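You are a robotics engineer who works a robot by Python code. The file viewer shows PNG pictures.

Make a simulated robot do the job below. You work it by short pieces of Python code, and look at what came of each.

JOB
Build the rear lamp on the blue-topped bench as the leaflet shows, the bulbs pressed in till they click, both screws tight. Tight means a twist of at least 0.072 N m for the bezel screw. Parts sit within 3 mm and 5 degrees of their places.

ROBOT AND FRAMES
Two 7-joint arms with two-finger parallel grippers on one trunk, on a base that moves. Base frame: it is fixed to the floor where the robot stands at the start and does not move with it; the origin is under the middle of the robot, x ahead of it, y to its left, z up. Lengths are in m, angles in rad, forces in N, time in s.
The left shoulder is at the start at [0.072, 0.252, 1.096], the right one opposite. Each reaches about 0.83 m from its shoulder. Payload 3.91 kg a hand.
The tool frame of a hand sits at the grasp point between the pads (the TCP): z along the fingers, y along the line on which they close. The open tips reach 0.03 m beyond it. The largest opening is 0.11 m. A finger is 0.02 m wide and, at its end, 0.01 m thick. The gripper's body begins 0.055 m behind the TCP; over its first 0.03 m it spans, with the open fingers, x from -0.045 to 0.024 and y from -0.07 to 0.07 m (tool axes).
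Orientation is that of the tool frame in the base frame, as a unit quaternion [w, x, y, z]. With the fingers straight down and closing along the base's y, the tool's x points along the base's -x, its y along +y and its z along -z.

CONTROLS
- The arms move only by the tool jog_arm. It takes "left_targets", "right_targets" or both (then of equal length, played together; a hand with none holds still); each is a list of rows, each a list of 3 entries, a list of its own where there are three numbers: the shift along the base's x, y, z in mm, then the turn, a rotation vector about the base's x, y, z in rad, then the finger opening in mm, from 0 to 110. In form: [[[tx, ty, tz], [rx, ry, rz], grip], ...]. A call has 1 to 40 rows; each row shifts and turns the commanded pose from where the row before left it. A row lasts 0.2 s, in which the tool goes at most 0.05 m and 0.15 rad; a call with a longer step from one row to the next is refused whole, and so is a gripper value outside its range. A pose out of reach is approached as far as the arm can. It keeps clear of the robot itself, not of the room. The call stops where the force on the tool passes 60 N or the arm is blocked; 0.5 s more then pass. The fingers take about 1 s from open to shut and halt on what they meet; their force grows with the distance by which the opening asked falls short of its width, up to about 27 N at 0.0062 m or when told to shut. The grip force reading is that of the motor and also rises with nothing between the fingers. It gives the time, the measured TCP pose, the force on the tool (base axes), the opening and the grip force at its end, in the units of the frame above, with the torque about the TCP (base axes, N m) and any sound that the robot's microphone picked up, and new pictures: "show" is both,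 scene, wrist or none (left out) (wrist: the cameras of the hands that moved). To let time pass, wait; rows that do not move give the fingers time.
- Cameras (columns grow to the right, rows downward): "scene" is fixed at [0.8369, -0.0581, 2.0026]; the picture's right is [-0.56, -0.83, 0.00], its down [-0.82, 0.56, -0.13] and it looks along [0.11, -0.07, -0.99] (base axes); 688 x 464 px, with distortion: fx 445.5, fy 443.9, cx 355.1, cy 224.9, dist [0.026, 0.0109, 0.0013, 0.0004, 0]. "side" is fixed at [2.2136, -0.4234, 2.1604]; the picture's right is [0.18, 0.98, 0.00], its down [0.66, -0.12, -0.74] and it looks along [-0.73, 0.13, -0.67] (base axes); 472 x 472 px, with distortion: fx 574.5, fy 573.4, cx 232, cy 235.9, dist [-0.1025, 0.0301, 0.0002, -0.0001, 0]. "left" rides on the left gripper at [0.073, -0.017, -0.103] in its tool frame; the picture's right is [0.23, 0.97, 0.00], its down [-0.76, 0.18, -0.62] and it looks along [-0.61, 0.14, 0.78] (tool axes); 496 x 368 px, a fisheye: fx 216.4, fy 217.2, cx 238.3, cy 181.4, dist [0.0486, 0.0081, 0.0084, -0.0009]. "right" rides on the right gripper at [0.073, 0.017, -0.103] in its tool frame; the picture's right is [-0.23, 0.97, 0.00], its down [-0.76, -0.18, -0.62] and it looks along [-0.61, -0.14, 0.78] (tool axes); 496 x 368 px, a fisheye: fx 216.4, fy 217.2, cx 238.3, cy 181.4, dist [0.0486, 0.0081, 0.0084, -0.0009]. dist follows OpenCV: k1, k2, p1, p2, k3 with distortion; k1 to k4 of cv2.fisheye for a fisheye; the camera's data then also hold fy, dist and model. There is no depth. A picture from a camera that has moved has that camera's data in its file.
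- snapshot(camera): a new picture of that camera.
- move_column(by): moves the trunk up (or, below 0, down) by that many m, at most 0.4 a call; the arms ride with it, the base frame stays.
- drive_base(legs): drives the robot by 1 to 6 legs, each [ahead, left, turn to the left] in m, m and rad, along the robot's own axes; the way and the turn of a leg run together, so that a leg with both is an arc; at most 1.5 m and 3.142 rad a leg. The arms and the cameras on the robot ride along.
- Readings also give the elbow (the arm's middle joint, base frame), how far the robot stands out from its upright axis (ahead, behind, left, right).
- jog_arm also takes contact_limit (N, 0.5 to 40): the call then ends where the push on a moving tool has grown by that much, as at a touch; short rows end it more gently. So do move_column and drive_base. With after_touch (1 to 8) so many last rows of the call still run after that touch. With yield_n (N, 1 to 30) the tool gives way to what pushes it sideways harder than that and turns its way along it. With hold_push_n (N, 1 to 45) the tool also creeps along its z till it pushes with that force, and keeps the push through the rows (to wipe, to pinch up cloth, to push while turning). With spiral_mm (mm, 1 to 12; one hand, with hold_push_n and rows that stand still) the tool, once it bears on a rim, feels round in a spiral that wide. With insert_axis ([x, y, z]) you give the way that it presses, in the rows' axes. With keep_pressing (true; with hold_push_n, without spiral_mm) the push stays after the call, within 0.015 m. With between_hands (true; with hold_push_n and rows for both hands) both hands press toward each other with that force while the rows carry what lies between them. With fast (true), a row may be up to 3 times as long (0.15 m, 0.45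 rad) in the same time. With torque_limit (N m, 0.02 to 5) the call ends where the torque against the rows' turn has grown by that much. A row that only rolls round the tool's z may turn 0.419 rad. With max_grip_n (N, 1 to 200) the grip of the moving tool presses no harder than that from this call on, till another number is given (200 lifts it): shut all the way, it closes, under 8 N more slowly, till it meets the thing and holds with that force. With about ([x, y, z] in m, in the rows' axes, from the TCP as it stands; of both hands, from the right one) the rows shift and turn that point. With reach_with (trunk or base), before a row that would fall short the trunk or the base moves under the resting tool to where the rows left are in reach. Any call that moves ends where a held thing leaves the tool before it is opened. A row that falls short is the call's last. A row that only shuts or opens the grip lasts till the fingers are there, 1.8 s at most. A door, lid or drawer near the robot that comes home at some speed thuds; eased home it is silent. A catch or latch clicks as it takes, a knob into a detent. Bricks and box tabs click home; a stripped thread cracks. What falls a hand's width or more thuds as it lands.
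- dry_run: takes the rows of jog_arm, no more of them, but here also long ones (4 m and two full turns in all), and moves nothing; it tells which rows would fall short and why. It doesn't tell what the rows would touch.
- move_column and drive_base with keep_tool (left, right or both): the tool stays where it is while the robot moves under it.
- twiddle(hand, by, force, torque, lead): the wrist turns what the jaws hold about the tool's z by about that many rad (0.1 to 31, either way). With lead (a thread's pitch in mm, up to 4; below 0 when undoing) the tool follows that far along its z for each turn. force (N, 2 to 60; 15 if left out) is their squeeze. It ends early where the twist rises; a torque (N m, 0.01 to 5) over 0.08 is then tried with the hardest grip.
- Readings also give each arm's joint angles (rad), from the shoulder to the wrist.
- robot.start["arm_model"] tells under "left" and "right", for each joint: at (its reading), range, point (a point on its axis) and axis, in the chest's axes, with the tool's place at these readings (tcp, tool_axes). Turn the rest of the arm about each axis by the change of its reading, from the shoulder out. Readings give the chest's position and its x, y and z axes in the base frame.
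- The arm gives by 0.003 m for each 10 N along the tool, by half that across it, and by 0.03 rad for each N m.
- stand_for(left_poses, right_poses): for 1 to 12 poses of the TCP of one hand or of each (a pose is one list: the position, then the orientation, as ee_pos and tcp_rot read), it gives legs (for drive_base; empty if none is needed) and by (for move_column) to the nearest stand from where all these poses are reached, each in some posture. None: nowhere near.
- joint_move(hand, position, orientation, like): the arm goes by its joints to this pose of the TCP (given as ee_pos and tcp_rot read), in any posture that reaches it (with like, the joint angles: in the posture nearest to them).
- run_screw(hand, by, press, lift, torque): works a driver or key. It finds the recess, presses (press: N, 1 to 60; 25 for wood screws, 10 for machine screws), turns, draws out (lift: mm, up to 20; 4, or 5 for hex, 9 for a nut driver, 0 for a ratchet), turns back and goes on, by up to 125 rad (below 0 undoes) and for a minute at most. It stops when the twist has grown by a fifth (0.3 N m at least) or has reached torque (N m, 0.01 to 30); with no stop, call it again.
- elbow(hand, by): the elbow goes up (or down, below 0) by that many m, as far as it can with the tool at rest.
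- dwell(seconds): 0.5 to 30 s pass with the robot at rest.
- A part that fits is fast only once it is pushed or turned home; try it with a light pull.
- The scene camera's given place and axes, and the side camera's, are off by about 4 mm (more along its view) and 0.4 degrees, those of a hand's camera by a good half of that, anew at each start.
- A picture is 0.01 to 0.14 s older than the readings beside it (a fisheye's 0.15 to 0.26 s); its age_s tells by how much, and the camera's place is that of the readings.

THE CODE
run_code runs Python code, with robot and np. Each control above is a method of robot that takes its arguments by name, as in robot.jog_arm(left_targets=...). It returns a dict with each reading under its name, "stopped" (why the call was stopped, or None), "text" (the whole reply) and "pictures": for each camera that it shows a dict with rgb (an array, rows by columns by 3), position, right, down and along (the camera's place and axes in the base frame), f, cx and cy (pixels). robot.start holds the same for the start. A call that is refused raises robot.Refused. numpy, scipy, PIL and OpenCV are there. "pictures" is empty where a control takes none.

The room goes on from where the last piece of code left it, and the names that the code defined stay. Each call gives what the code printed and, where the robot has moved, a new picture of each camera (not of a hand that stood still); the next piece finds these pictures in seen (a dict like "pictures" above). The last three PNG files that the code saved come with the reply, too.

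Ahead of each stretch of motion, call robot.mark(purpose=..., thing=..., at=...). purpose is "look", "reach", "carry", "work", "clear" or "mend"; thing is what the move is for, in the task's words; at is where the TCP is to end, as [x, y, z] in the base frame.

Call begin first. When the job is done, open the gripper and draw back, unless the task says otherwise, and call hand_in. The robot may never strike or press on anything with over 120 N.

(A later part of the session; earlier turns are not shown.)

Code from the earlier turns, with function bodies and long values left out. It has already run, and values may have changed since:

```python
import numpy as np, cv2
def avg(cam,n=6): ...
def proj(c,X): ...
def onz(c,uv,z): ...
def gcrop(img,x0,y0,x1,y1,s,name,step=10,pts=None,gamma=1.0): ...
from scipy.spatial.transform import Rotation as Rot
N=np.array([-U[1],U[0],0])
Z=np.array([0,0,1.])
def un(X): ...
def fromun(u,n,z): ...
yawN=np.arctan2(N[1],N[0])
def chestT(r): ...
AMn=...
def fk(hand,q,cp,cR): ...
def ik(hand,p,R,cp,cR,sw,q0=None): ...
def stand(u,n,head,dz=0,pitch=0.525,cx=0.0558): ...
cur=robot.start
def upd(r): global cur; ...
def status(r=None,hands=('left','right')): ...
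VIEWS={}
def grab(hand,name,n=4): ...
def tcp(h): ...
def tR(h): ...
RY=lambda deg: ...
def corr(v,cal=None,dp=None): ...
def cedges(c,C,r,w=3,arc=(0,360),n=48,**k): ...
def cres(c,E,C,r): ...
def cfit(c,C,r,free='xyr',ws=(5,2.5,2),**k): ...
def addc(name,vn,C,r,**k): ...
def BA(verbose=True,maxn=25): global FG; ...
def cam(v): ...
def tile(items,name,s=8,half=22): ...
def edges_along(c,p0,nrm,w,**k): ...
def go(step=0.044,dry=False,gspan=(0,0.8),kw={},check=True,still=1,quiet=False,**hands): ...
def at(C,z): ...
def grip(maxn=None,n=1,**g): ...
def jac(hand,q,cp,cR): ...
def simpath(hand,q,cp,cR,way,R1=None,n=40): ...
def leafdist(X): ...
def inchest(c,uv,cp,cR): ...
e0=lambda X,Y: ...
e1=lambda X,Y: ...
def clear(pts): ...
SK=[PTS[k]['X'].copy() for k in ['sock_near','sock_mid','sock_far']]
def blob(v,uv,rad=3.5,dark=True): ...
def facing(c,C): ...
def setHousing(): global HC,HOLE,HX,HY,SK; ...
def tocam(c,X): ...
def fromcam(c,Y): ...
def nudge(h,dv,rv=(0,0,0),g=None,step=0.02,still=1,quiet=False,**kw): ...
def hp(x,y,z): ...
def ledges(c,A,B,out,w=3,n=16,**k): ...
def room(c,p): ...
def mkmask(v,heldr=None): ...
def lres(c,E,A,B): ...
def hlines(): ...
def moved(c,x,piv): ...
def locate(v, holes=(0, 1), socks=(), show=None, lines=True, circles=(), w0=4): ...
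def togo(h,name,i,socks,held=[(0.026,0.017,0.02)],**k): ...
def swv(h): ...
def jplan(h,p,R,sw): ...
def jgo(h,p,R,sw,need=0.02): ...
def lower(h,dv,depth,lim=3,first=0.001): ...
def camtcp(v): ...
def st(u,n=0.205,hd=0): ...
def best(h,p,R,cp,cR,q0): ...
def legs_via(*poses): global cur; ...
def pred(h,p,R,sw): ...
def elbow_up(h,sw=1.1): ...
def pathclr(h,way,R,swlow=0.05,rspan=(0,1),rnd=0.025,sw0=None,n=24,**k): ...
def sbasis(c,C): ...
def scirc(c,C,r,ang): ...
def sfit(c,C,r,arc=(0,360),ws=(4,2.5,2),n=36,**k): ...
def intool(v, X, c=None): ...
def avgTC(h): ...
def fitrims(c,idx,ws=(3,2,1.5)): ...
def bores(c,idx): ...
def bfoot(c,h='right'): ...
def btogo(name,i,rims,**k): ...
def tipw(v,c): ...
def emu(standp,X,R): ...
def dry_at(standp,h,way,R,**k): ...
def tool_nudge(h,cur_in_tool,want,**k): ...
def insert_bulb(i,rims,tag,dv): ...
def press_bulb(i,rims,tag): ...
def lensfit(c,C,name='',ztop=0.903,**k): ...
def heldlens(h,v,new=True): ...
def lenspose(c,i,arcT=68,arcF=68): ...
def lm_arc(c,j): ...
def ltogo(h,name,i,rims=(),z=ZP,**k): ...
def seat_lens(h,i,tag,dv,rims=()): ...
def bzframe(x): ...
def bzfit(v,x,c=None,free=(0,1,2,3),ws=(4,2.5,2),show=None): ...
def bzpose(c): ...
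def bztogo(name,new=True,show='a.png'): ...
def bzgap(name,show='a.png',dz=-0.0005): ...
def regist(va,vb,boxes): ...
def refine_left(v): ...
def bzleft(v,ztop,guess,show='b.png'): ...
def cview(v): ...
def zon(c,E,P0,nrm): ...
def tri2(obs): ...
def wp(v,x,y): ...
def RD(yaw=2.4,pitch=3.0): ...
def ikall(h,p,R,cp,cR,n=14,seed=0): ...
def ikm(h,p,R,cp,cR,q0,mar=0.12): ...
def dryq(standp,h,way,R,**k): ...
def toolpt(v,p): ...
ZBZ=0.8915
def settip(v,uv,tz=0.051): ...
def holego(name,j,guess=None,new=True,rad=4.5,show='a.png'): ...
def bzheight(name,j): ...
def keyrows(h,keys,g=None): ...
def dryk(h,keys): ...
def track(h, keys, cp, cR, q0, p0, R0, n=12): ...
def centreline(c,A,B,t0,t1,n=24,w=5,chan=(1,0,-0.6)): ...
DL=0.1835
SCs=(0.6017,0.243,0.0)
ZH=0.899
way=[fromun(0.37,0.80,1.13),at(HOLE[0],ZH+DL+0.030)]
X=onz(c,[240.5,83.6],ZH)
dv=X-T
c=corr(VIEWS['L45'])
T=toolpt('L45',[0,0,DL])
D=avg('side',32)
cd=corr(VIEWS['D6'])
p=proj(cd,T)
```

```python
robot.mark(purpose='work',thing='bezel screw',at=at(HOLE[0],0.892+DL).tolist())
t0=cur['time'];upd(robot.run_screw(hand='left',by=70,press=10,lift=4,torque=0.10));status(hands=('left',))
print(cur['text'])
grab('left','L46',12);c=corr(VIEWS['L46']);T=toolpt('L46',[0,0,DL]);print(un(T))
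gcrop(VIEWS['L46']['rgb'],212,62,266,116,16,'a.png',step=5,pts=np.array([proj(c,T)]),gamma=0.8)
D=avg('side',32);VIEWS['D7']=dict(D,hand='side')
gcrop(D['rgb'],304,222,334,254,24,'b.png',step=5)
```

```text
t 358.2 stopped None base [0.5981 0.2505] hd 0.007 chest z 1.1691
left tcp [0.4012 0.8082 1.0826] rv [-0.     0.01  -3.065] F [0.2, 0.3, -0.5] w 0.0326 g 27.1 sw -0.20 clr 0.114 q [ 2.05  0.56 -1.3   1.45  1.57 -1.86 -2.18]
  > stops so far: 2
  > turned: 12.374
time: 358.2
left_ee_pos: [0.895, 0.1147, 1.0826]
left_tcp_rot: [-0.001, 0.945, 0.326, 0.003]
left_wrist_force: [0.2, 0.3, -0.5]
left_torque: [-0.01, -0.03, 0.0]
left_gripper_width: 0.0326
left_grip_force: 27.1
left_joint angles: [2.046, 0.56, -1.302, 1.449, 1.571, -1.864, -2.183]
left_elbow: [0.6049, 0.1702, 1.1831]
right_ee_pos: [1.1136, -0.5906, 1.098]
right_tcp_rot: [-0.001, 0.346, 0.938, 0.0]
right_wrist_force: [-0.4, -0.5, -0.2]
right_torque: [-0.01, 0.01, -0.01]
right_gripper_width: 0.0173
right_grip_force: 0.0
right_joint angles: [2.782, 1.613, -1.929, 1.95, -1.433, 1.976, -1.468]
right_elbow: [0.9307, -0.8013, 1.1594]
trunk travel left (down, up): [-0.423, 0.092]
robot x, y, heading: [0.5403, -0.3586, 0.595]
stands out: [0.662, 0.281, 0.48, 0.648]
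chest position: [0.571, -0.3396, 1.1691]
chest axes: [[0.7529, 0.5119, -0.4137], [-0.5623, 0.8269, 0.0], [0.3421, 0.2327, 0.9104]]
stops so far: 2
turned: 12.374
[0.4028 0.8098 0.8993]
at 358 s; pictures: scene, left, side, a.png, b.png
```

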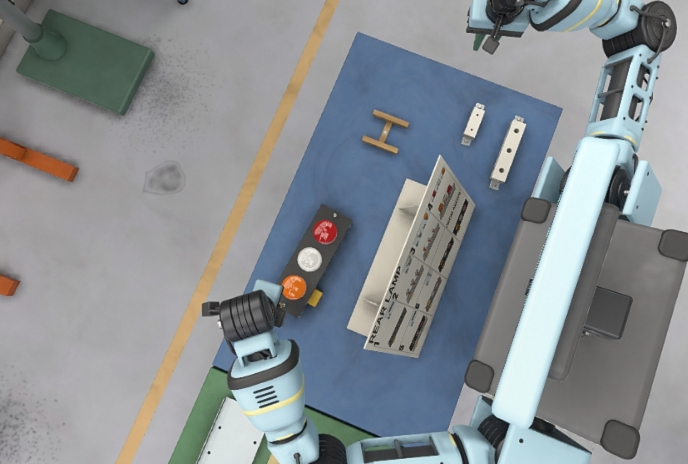

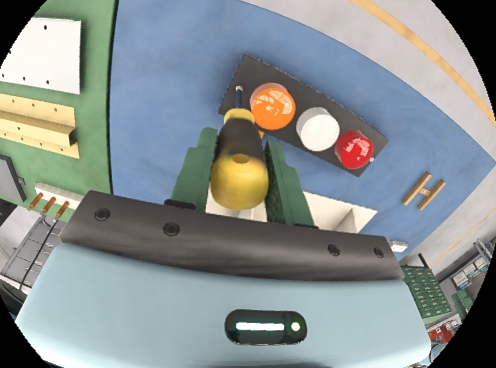

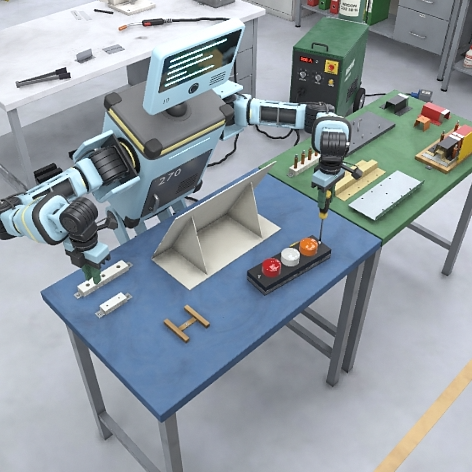

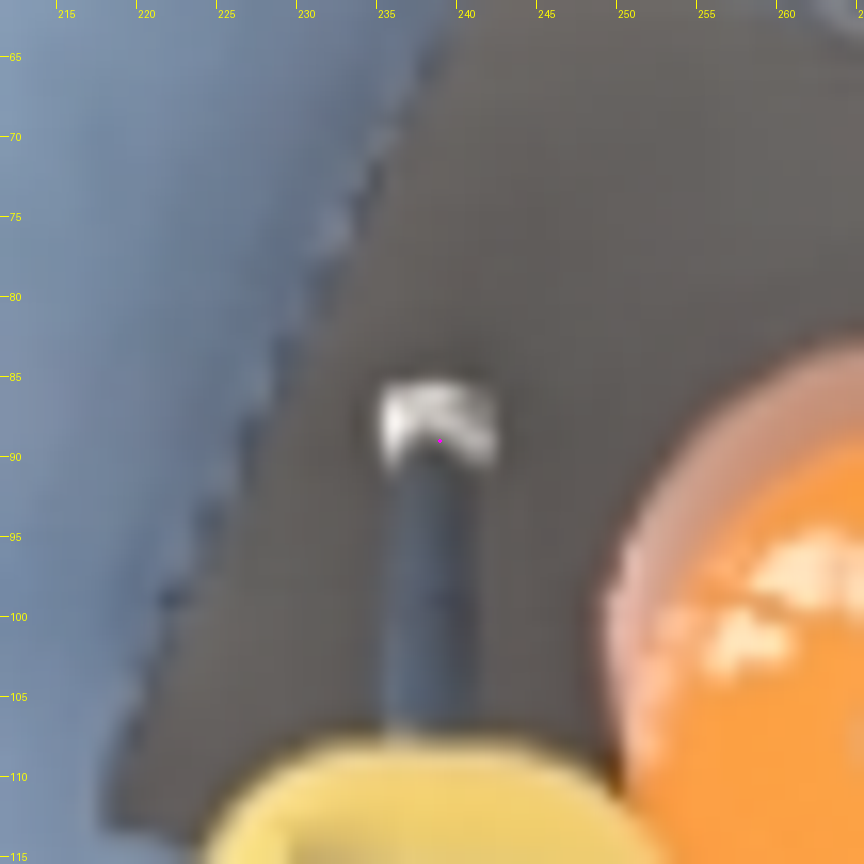

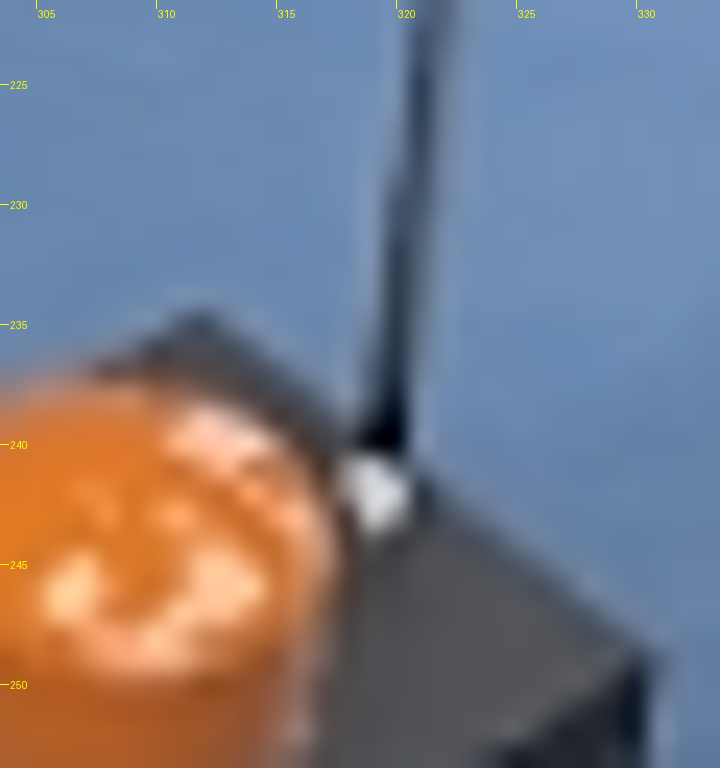

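```python
upd(robot.run_screw(hand='left',by=70,press=10,lift=4,torque=0.10));status(hands=('left',))
print([l for l in cur['text'].split('\n') if not l.startswith(('right','chest','robot','stands','trunk'))])
grab('left','L47',12);c=corr(VIEWS['L47']);T=toolpt('L47',[0,0,DL]);print(un(T))
gcrop(VIEWS['L47']['rgb'],212,62,266,116,16,'a.png',step=5,pts=np.array([proj(c,T)]),gamma=0.8)
D=avg('side',32);VIEWS['D8']=dict(D,hand='side')
gcrop(D['rgb'],304,222,334,254,24,'b.png',step=5)
```

```text
t 403.5 stopped None base [0.5981 0.2505] hd 0.007 chest z 1.1685
left tcp [0.4022 0.8079 1.0809] rv [-0.001  0.006 -2.719] F [0.6, -0.4, -0.8] w 0.0326 g 27.1 sw -0.21 clr 0.113 q [ 2.04  0.56 -1.29  1.45  1.57 -1.87 -1.83]
  > stops so far: 2
  > turned: 15.917
['time: 403.5', 'left_ee_pos: [0.8953, 0.1138, 1.0809]', 'left_tcp_rot: [-0.001, 0.875, 0.484, 0.002]', 'left_wrist_force: [0.6, -0.4, -0.8]', 'left_torque: [-0.04, -0.02, 0.0]', 'left_gripper_width: 0.0326', 'left_grip_force: 27.1', 'left_joint angles: [2.042, 0.559, -1.293, 1.45, 1.567, -1.869, -1.834]', 'left_elbow: [0.6041, 0.1728, 1.1808]', 'stops so far: 2', 'turned: 15.917']
[0.4027 0.8102 0.8979]
at 404 s; pictures: scene, left, side, a.png, b.png
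```

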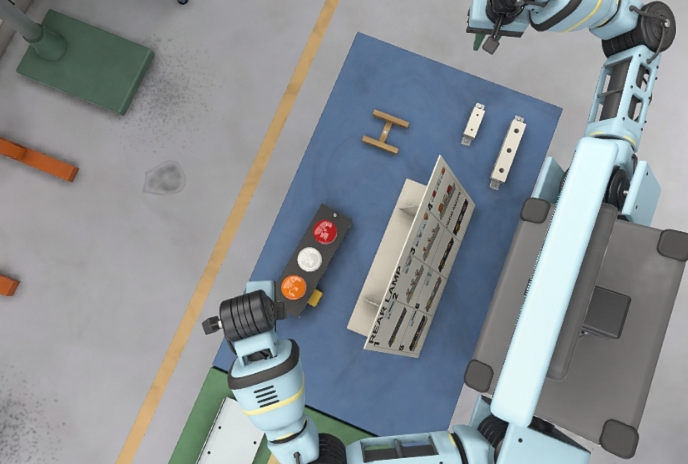

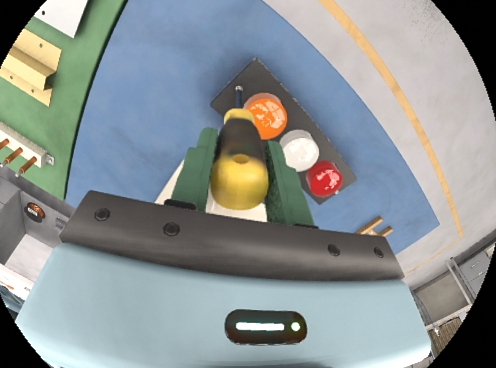

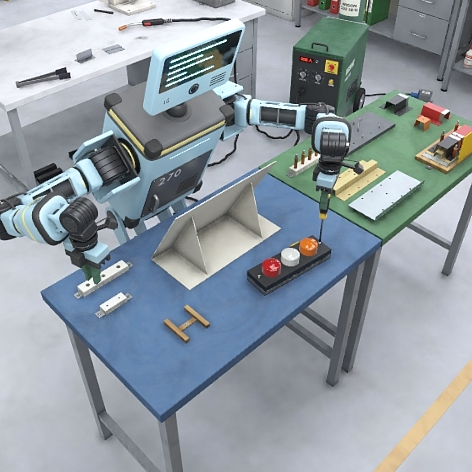

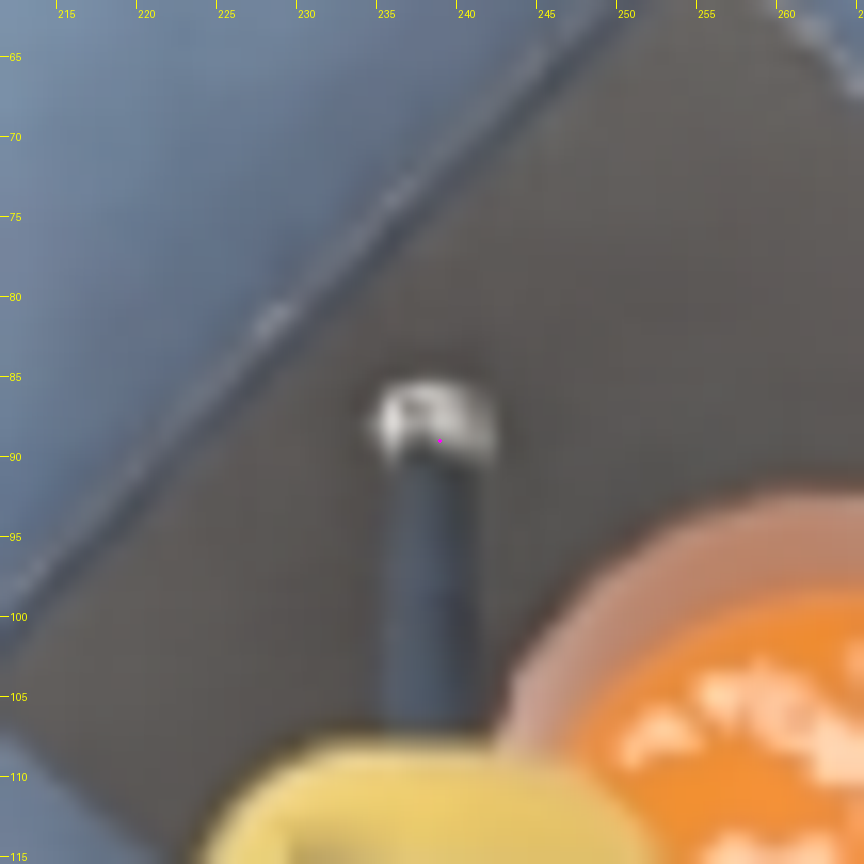

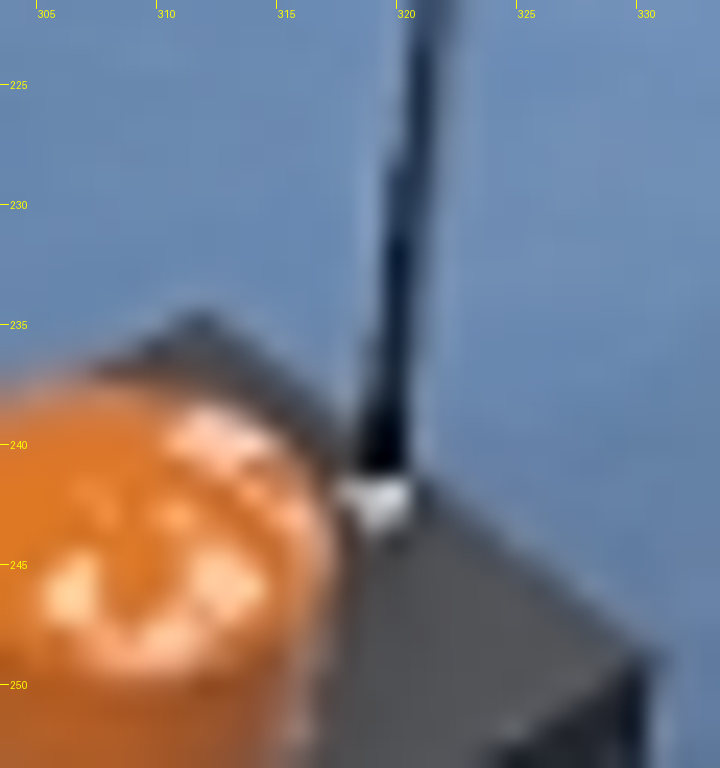

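```python
def screw(name,crop,**k):
    upd(robot.run_screw(hand='left',**k));status(hands=('left',))
    print([l for l in cur['text'].split('\n') if not l.startswith(('right','chest','robot','stands','trunk','left_joint','left_tcp','left_elbow'))])
    grab('left',name,12);c=corr(VIEWS[name]);T=toolpt(name,[0,0,DL]);print('tip',un(T))
    gcrop(VIEWS[name]['rgb'],212,62,266,116,12,'a.png',step=5,pts=np.array([proj(c,T)]),gamma=0.8)
    D=avg('side',32);VIEWS['D'+name]=dict(D,hand='side');gcrop(D['rgb'],*crop,20,'b.png',step=5)
screw('L48',(304,222,334,254),by=70,press=10,lift=4,torque=0.10)
```

```text
t 421.2 stopped the twist has grown base [0.5981 0.2505] hd 0.007 chest z 1.1684
left tcp [0.402  0.8084 1.0744] rv [ 0.     0.    -1.269] F [-0.7, -0.5, -0.6] w 0.0324 g 27.4 sw -0.17 clr 0.111 q [ 2.05  0.56 -1.34  1.45  1.59 -1.84 -0.39]
  > stops so far: 2
  > turned: 4.503
  > stopped: the twist has grown
['time: 421.2', 'left_ee_pos: [0.8956, 0.1142, 1.0744]', 'left_wrist_force: [-0.7, -0.5, -0.6]', 'left_torque: [-0.12, 0.01, -0.03]', 'left_gripper_width: 0.0324', 'left_grip_force: 27.4', 'stops so far: 2', 'turned: 4.503', 'stopped: the twist has grown']
tip [0.4013 0.8078 0.8917]
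at 421 s; pictures: scene, left, side, a.png, b.png
```

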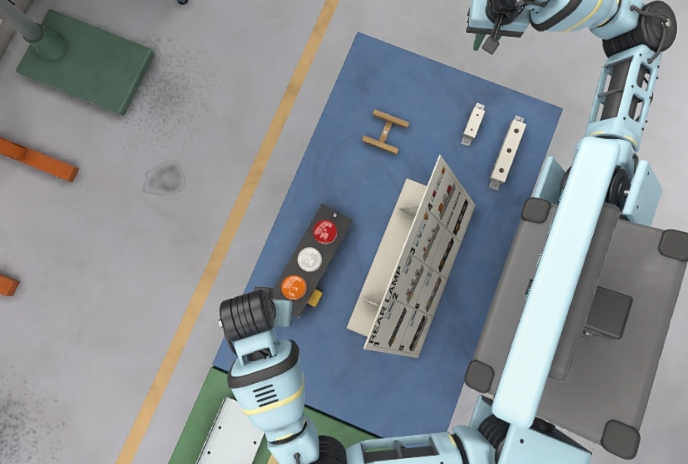

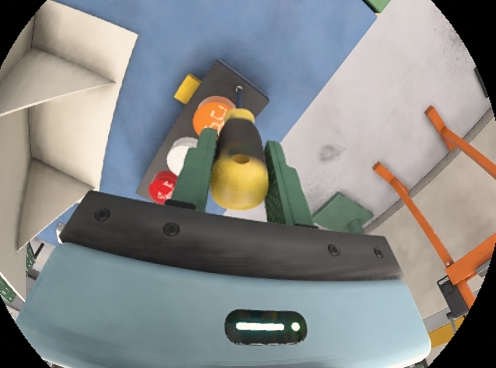

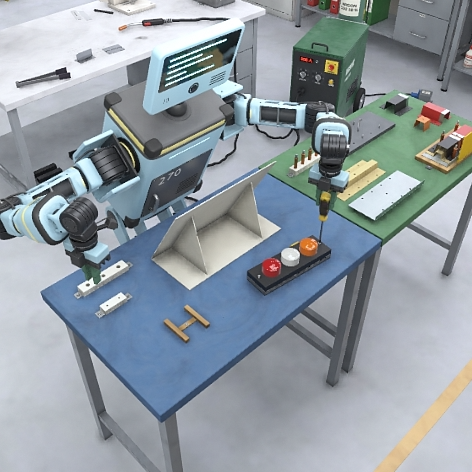

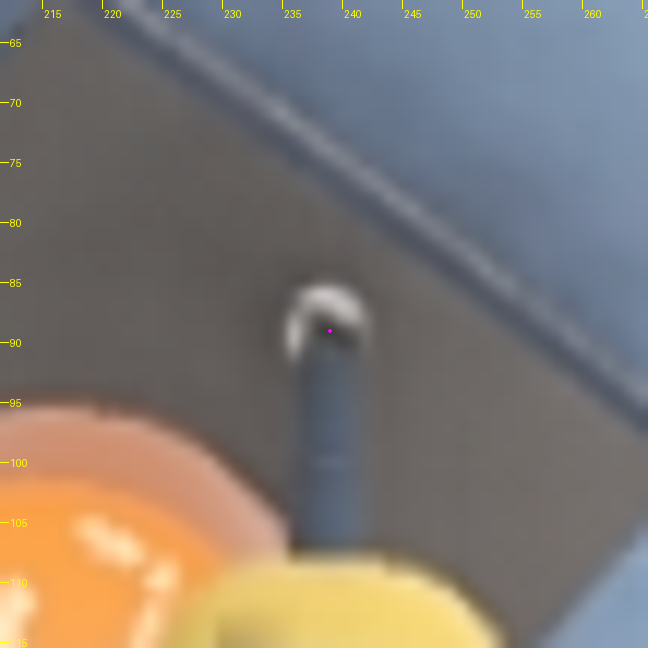

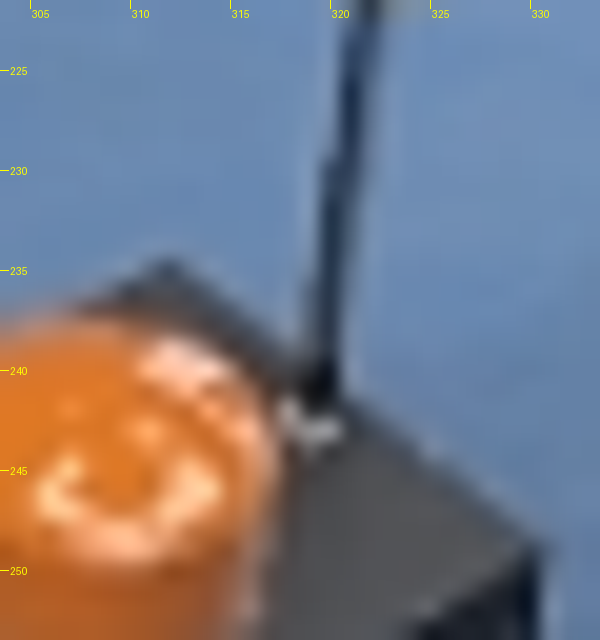

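```python
def yawof(h): 
    return Rot.from_matrix(tR(h)@RY(0).T).as_rotvec()[2]
def prove(lim=0.10,n=24,da=0.0125):
    y0=yawof('left')
    rows=[[[0,0,0],[0,0,0],0]]*4+[[[0,0,0],[0,0,-da],0]]*n
    upd(robot.jog_arm(left_targets=rows,hold_push_n=10,torque_limit=lim))
    print('rolled',round(y0-yawof('left'),3));print([l for l in cur['text'].split('\n') if not l.startswith(('right','chest','robot','stands','trunk','left_joint','left_tcp','left_elbow'))])
prove()
```

```text
rolled 0.088
['time: 424.9', 'left_ee_pos: [0.895, 0.1147, 1.0749]', 'left_wrist_force: [-0.5, -0.2, 0.7]', 'left_torque: [-0.05, 0.0, 0.0]', 'left_gripper_width: 0.0324', 'left_grip_force: 27.6', "left joints allow a turn about the tool's z of: [2.443, -3.491]", 'stops so far: 2', 'stopped in row 12 (left hand): the torque grew by the amount asked; the commanded pose is now the measured one']
at 425 s; pictures: scene, left, side
```

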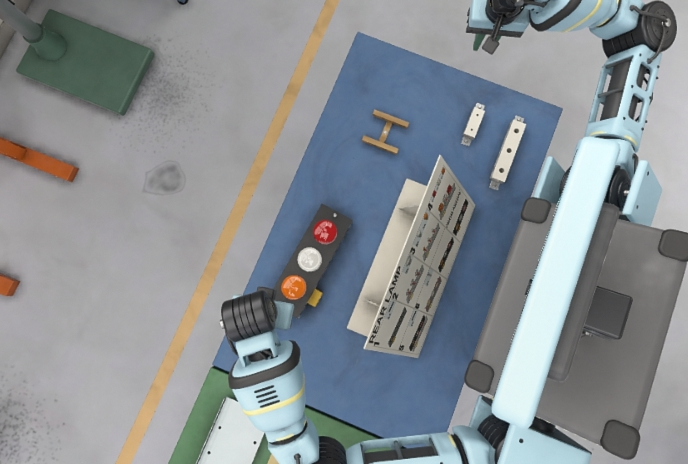

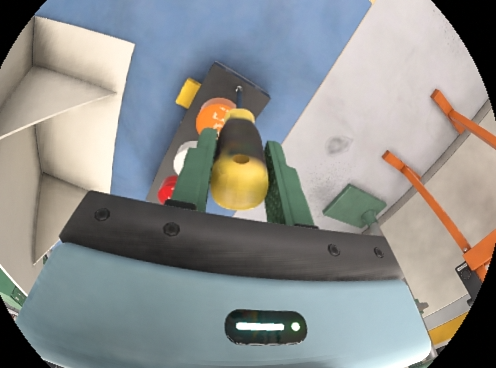

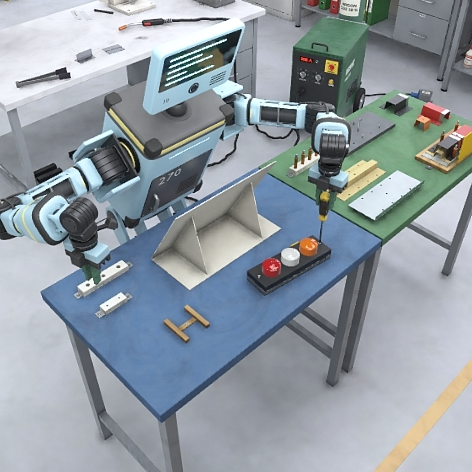

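```python
cp,cR=stand(0.598,0.2505,yawN+0.007,0.115,0.345,0.024)
for sw in(-0.4,-0.2,0,0.2):
    q,e=ik('left',at(HOLE[1],1.075),RY(-60),cp,cR,sw,[2.1,0,-1.7,1.2,1.7,-1.5,0]);print('   ',q.round(2),round(e,4),round(clear(fk('left',q,cp,cR)[2]),3))
robot.mark(purpose='carry',thing='screwdriver',at=(tcp('left')+0.05*Z).tolist())
upd(robot.move_column(by=0.05));status()
for z in(1.12,1.075): print([np.round(pred('left',at(HOLE[1],z),RY(-60),sw),3) for sw in(-0.4,-0.2,0,0.2)])
grab('left','L49',12);c=corr(VIEWS['L49'])
gcrop(VIEWS['L49']['rgb'],212,55,266,109,12,'a.png',step=5,gamma=0.8)
D=avg('side',32);VIEWS['D9']=dict(D,hand='side');gcrop(D['rgb'],304,222,334,254,20,'b.png',step=5)
```

```text
[ 1.8  -0.09 -1.19  1.1   1.28 -1.86  0.07] 0.0 0.003
    [ 1.89 -0.06 -1.36  1.1   1.45 -1.75  0.09] 0.0 0.03
    [ 1.99 -0.05 -1.52  1.1   1.62 -1.65  0.1 ] 0.0 0.057
    [ 2.09 -0.05 -1.69  1.1   1.79 -1.54  0.08] 0.0 0.084
t 426.1 stopped None base [0.5982 0.2506] hd 0.007 chest z 1.2228
left tcp [0.4019 0.8087 1.1235] rv [ 0.003  0.001 -1.359] F [0.4, 0.6, -1.1] w 0.0324 g 26.6 sw -0.47 clr 0.114 q [ 1.72  0.46 -1.02  1.35  1.32 -2.01 -0.57]
right tcp [1.1095 0.6    1.1476] rv [-0.001  0.003 -1.295] F [-0.1, -0.6, 0.1] w 0.0173 g 0.1 sw -0.23 clr 0.262 q [ 2.28  1.56 -1.62  1.89 -1.44  1.92 -1.48]
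  > stops so far: 2
[array([ 0.031,  1.216, -0.4  ,  0.   ]), array([ 0.055,  1.241, -0.2  ,  0.   ]), array([0.08 , 1.266, 0.   , 0.   ]), array([0.105, 1.291, 0.2  , 0.   ])]
[array([ 0.005,  1.19 , -0.4  ,  0.   ]), array([ 0.03 ,  1.216, -0.2  ,  0.   ]), array([0.057, 1.242, 0.   , 0.   ]), array([0.083, 1.269, 0.2  , 0.   ])]
at 426 s; pictures: scene, right, left, side, a.png, b.png
```

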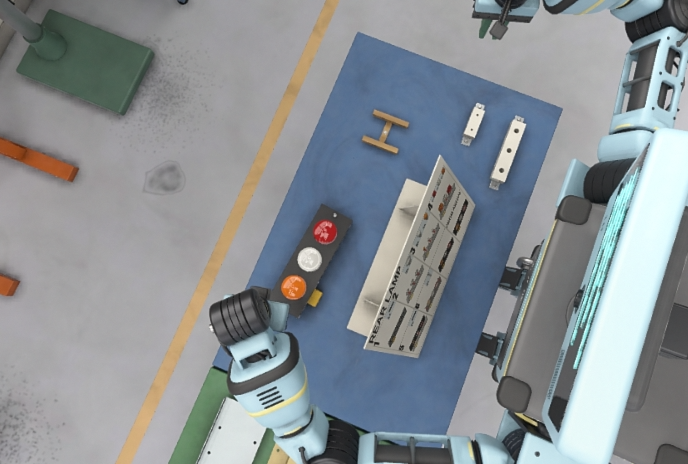

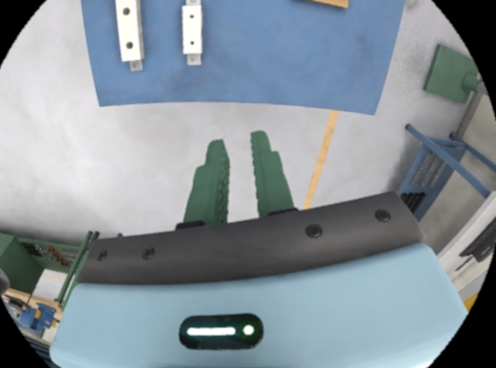

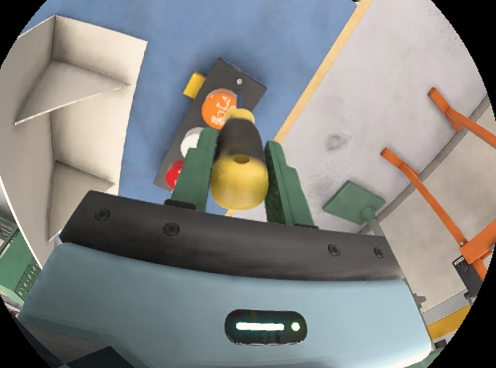

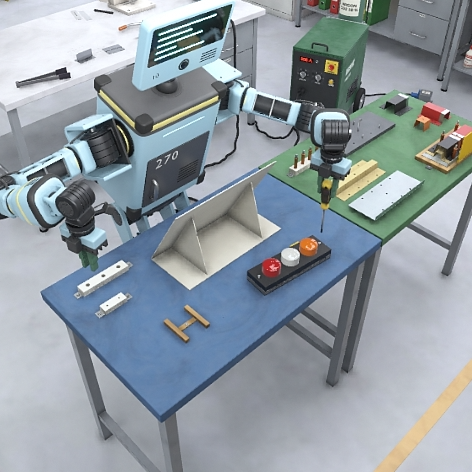

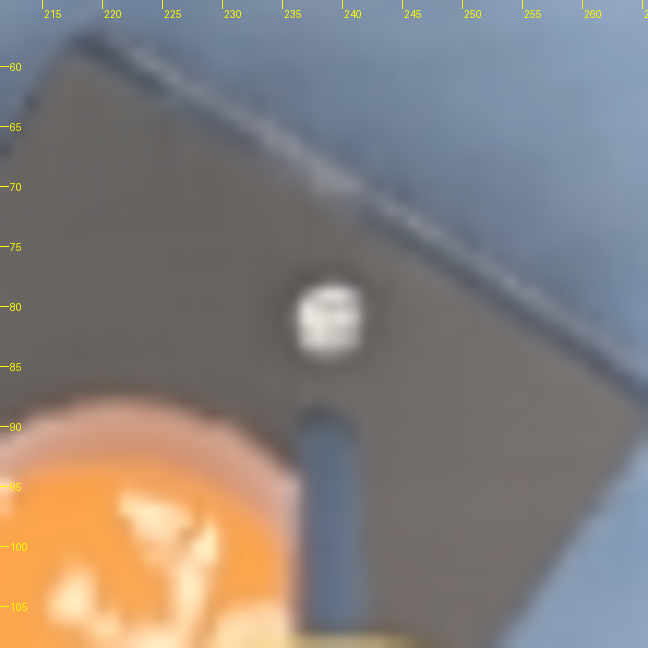

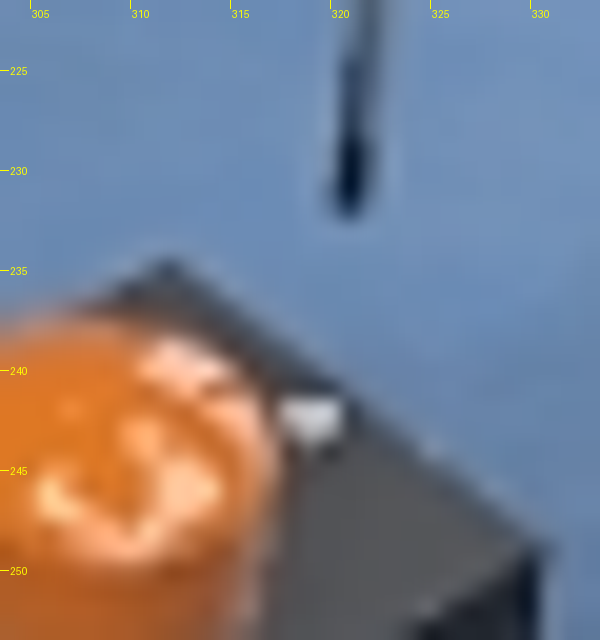

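```python
cpn,cRn=chestT(cur);print('pitch',np.arcsin(-cRn[2,0]),'cx',(cpn-fromun(0.5982,0.2506,0))@N,cpn[2])
def family(h,p,R,cp,cR,q0,sws=np.arange(-0.9,0.91,0.05)):
    Q=[];q=np.array(q0)
    for sw in sws:
        q,e=ik(h,p,R,cp,cR,sw,q0);Q.append(q if e<1e-3 else q*np.nan)
    return sws,np.array(Q)
rg=AMn['left']['rg'];mid=rg.mean(1);span=rg[:,1]-rg[:,0];qs=np.array([2.403,0.878,-1.393,1.976,1.929,-1.862,1.169])
H={'start':lambda Q:((Q-qs)**2).sum(1),'mid':lambda Q:((Q-mid)**2).sum(1),'midn':lambda Q:(((Q-mid)/span)**2).sum(1),'mid4':lambda Q:(((Q-mid)/span)**4).sum(1),'bar':lambda Q:(span**2/((Q-rg[:,0])*(rg[:,1]-Q))).sum(1),'log':lambda Q:-np.log((Q-rg[:,0])*(rg[:,1]-Q)).sum(1)}
cases={'near old':(at(HOLE[0],1.08),stand(0.598,0.2505,yawN+0.007,0.063,0.427,0.038)),'far old':(at(HOLE[1],1.075),stand(0.598,0.2505,yawN+0.007,0.063,0.427,0.038)),'far now':(at(HOLE[1],1.075),(cpn,cRn)),'socket2 z1':(at(SK[2],1.0),stand(0.5525,0.2507,yawN,0.068,0.418,0.037))}
for nm,(p,(cp,cR)) in cases.items():
    sws,Q=family('left',p,RY(-70),cp,cR,[2.1,0.2,-1.5,1.2,1.7,-1.6,0]);o={}
    for k,f in H.items():
        i=np.nanargmin(f(Q));o[k]=(round(float(sws[i]),2),round(float(clear(fk('left',Q[i],cp,cR)[2])),3))
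    print(nm,o)
```

```text
pitch 0.29339102110634785 cx 0.013852977653570589 1.2228
near old {'start': (-0.05, 0.122), 'mid': (-0.7, 0.102), 'midn': (-0.7, 0.102), 'mid4': (-0.05, 0.122), 'bar': (0.15, 0.133), 'log': (0.0, 0.125)}
far old {'start': (0.05, 0.038), 'mid': (-0.75, -0.031), 'midn': (-0.75, -0.031), 'mid4': (0.05, 0.038), 'bar': (0.2, 0.056), 'log': (0.05, 0.038)}
far now {'start': (0.1, 0.07), 'mid': (-0.9, -0.031), 'midn': (-0.5, -0.008), 'mid4': (0.0, 0.057), 'bar': (0.15, 0.077), 'log': (0.0, 0.057)}
socket2 z1 {'start': (0.05, 0.038), 'mid': (-0.9, -0.025), 'midn': (-0.5, -0.006), 'mid4': (0.0, 0.033), 'bar': (0.1, 0.042), 'log': (-0.05, 0.029)}
at 426 s; pictures: none, as the robot has not moved
```

```python
way=[fromun(0.50,0.795,1.135),fromun(0.6545,0.777,1.13)]
pathclr('left',way,RY(-60),swlow=-0.47)
robot.mark(purpose='carry',thing='screwdriver',at=way[-1].tolist())
go(left=dict(way=way,R=RY(-60)),still=0)
elbow_up('left',0.6)
upd(robot.dwell(seconds=0.5)) if abs(cur['left_wrist_force'][0])>1.5 or abs(cur['left_wrist_force'][2]+0.8)>1.5 else None
grab('left','L50',16);c=corr(VIEWS['L50'])
p=proj(c,at(HOLE[1],ZH));print(p)
gcrop(VIEWS['L50']['rgb'],215,60,265,110,18,'a.png',step=5,pts=np.array([p,proj(c,toolpt('L50',[0,0,DL]))]),gamma=0.8)
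```

```text
arm clr 0.025 at [0.62 0.78 1.13] hand clr 0.112 ik err 0.000
t 428.4 stopped None base [0.5981 0.2505] hd 0.007 chest z 1.2211
left tcp [0.6544 0.7771 1.1326] rv [-0.001 -0.002 -1.04 ] F [0.1, 0.0, -0.8] w 0.0324 g 26.9 sw -0.12 clr 0.070 q [ 1.98 -0.09 -1.37  0.99  1.56 -1.78  0.04]
  > left joints allow a turn about the tool's z of: [2.967, -2.967]
  > stops so far: 2
t 430.1 stopped None base [0.5981 0.2505] hd 0.007 chest z 1.2251
left tcp [0.6531 0.777  1.1317] rv [-0.001 -0.002 -1.04 ] F [0.4, 0.8, -0.9] w 0.0324 g 27.2 sw 0.58 clr 0.151 q [ 2.28 -0.12 -1.97  0.99  2.17 -1.45 -0.06]
  > stops so far: 2
[238.1713  81.7622]
at 430 s; pictures: scene, left, side, a.png
```

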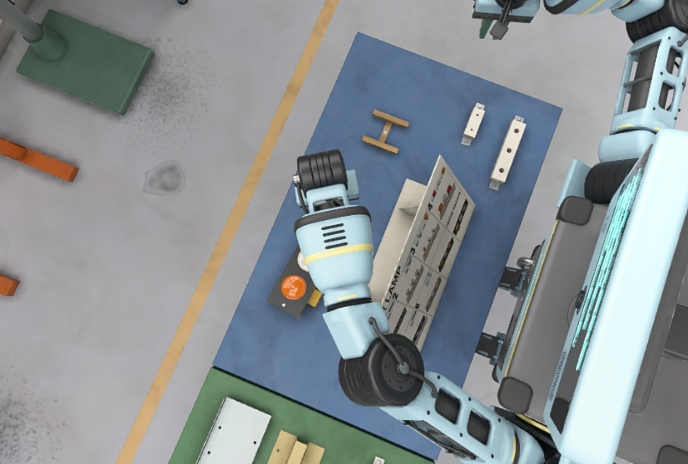

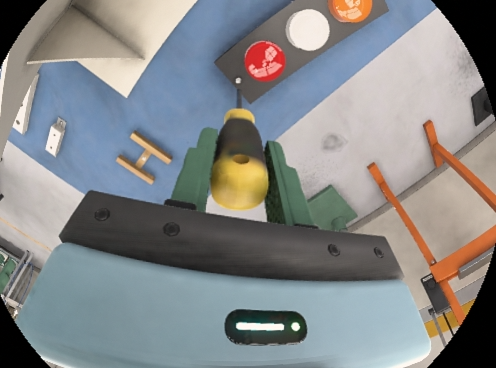

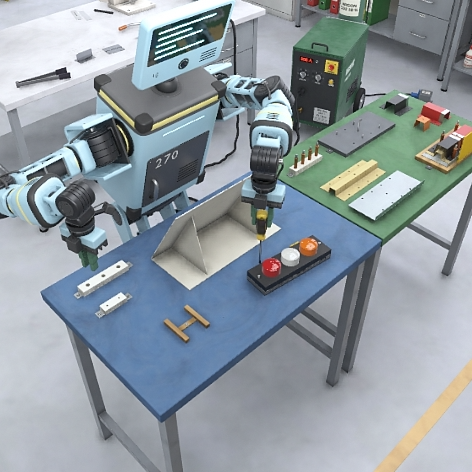

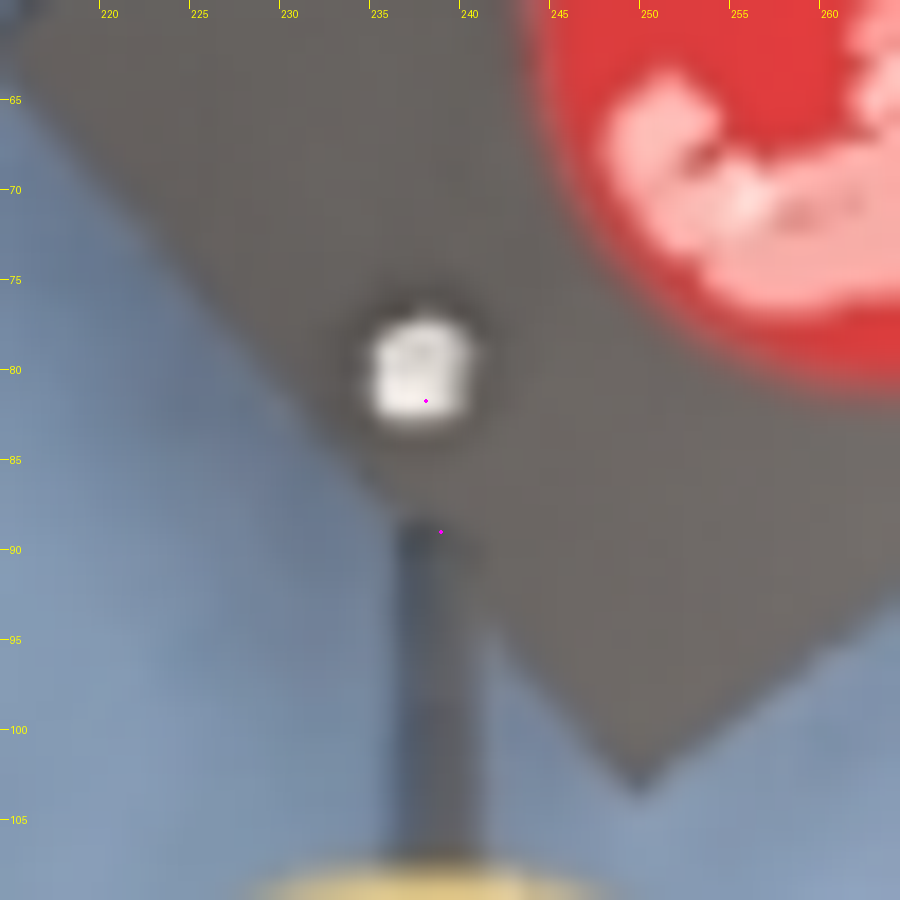

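```python
TL=[0,-0.0006,DL]
T=toolpt('L50',TL);X=onz(c,[237.8,80.2],ZH);dv=X-T;print(un(X),un(dv)*1e3)
nudge('left',dv+[0,0,0.006],still=3)
grab('left','L51',16);c=corr(VIEWS['L51']);T=toolpt('L51',TL);print(un(T))
gcrop(VIEWS['L51']['rgb'],222,72,256,106,22,'a.png',step=5,pts=np.array([proj(c,at(T,ZH)),proj(c,T)]),gamma=0.8)
D=avg('side',32);VIEWS['D10']=dict(D,hand='side');cd=corr(VIEWS['D10']);p=proj(cd,T);print(p)
gcrop(D['rgb'],245,257,275,289,24,'b.png',step=5,pts=proj(cd,np.array([T,at(HOLE[1],ZH),at(HOLE[1],ZBZ)])))
```

```text
[0.6546 0.7736 0.899 ] [ -0.0837  -1.9421 -48.0648]
t 431.5 stopped None base [0.5981 0.2505] hd 0.007 chest z 1.2221
left tcp [0.6535 0.7749 1.0887] rv [-0.001 -0.002 -1.04 ] F [0.5, 0.0, -0.6] w 0.0324 g 26.9 sw 0.60 clr 0.132 q [ 2.25 -0.11 -2.02  1.06  2.15 -1.36 -0.03]
  > left joints allow a turn about the tool's z of: [2.967, -2.094]
  > stops so far: 2
[0.654  0.7727 0.9059]
[258.3152 273.0166]
at 432 s; pictures: scene, left, side, a.png, b.png
```

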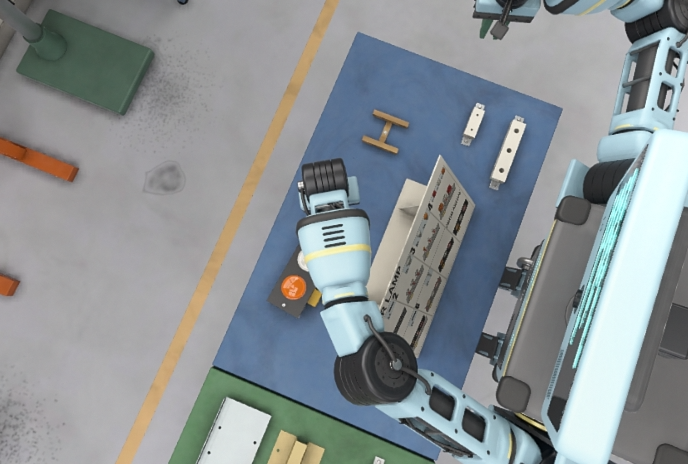

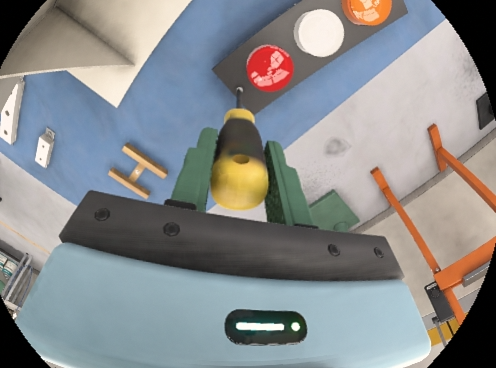

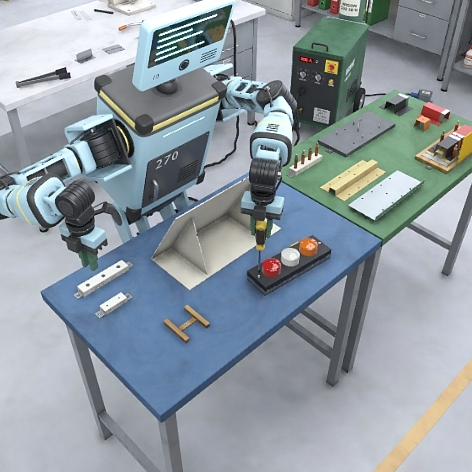

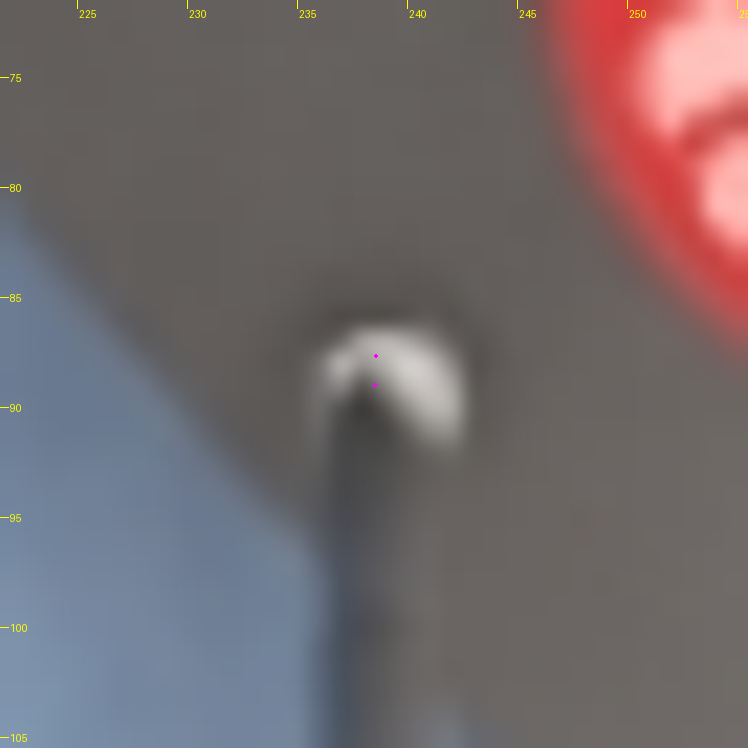

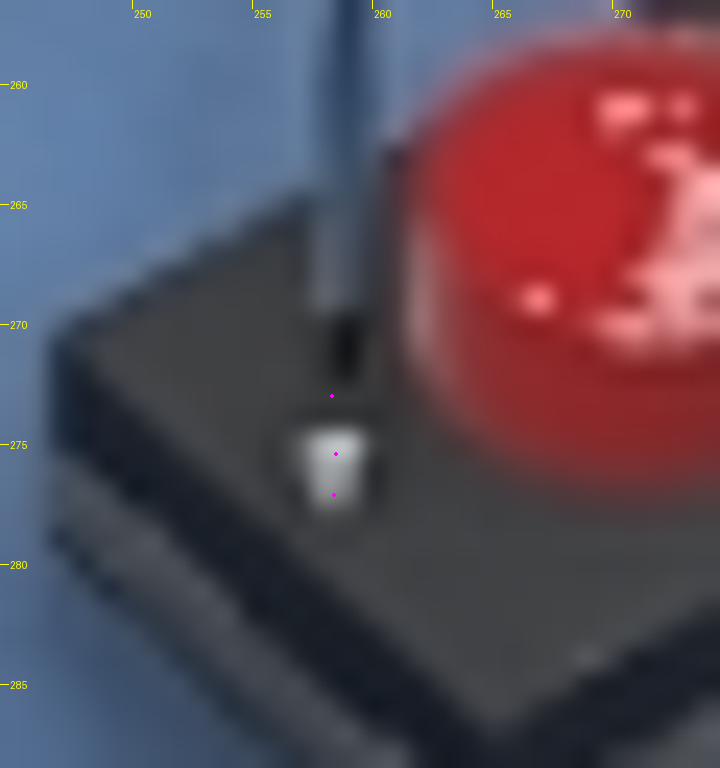

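```python
X=onz(c,[239.3,89.7],ZH);dv=X-T;print(un(X),un(dv)*1e3)
nudge('left',[dv[0]*0.85,dv[1]*0.85,-0.001],still=3)
grab('left','L52',16);c=corr(VIEWS['L52']);T=toolpt('L52',TL);print(un(T))
gcrop(VIEWS['L52']['rgb'],222,72,256,106,22,'a.png',step=5,pts=np.array([proj(c,at(T,ZH)),proj(c,T)]),gamma=0.8)
D=avg('side',32);VIEWS['D11']=dict(D,hand='side')
gcrop(D['rgb'],245,257,275,289,24,'b.png',step=5)
```

```text
[0.6554 0.7754 0.899 ] [ 1.3617  2.6502 -6.9441]
t 432.6 stopped None base [0.5981 0.2505] hd 0.007 chest z 1.2221
left tcp [0.6547 0.7757 1.0899] rv [-0.001 -0.002 -1.04 ] F [0.3, 0.5, 0.0] w 0.0324 g 26.6 sw 0.60 clr 0.131 q [ 2.24 -0.12 -2.02  1.04  2.15 -1.37 -0.04]
  > left joints allow a turn about the tool's z of: [2.967, -2.094]
  > stops so far: 2
[0.6563 0.7748 0.9046]
at 433 s; pictures: scene, side, a.png, b.png
```

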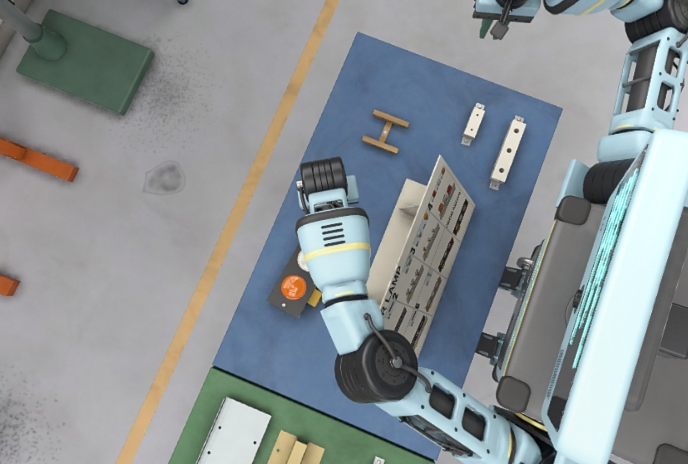

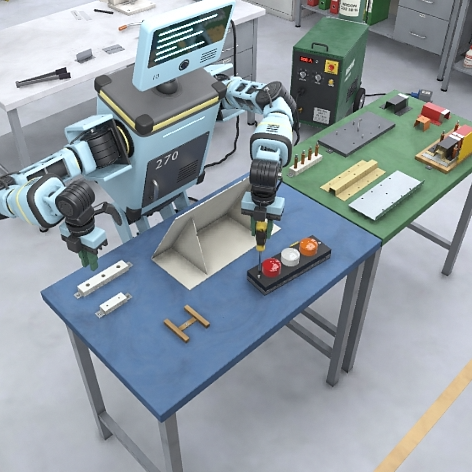

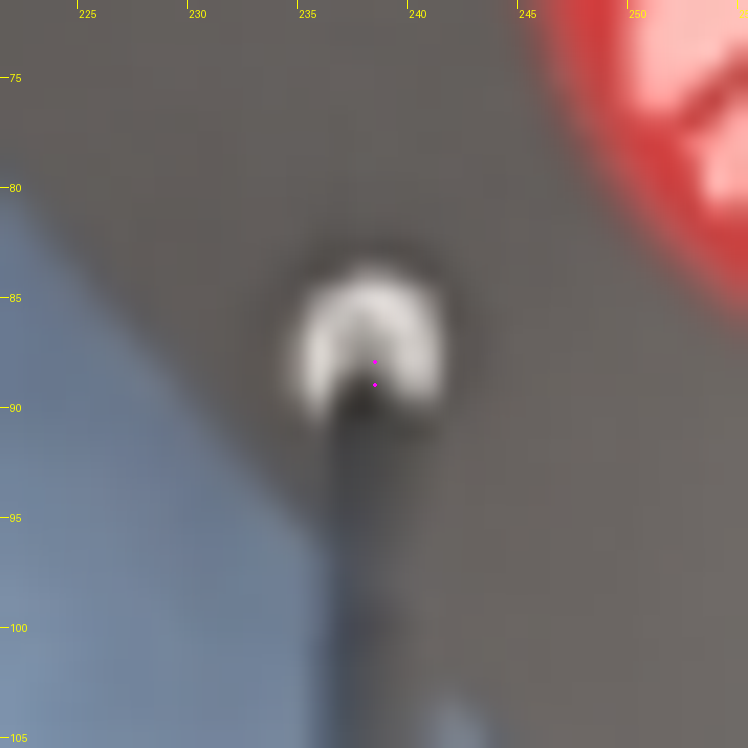

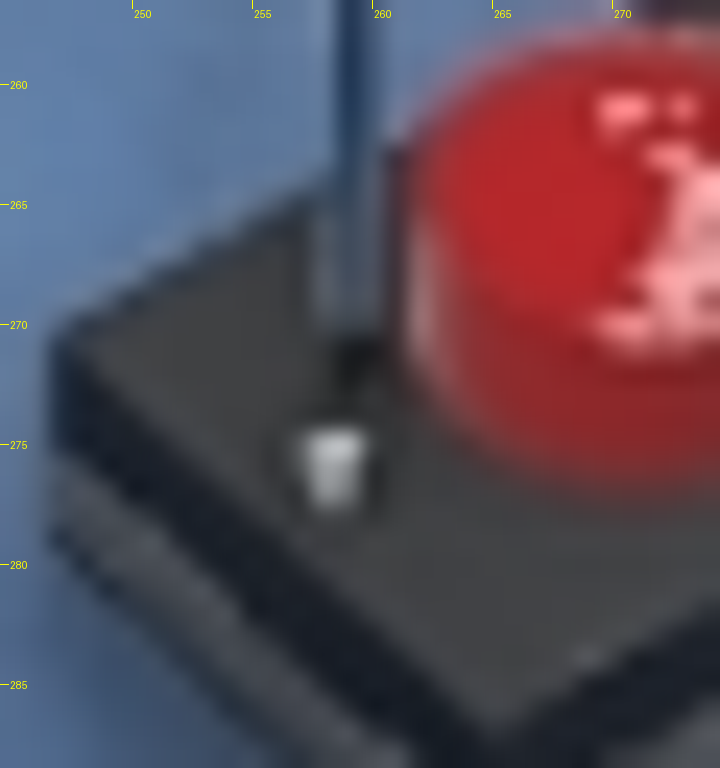

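```python
robot.mark(purpose='work',thing='bezel screw',at=at(HOLE[1],0.892+DL).tolist())
screw('L53',(245,257,275,289),by=70,press=10,lift=4,torque=0.10)
```

```text
t 493.3 stopped None base [0.5981 0.2505] hd 0.007 chest z 1.217
left tcp [0.6563 0.7781 1.0811] rv [-0.002 -0.006  3.125] F [1.2, 0.2, -0.7] w 0.0324 g 27.1 sw -0.25 clr 0.025 q [ 1.86 -0.08 -1.31  1.05  1.41 -1.78 -2.06]
  > stops so far: 2
  > turned: 15.376
['time: 493.3', 'left_ee_pos: [1.0115, -0.1142, 1.0811]', 'left_wrist_force: [1.2, 0.2, -0.7]', 'left_torque: [0.0, 0.01, 0.01]', 'left_gripper_width: 0.0324', 'left_grip_force: 27.1', 'stops so far: 2', 'turned: 15.376']
tip [0.6565 0.7776 0.899 ]
at 493 s; pictures: scene, left, side, a.png, b.png
```

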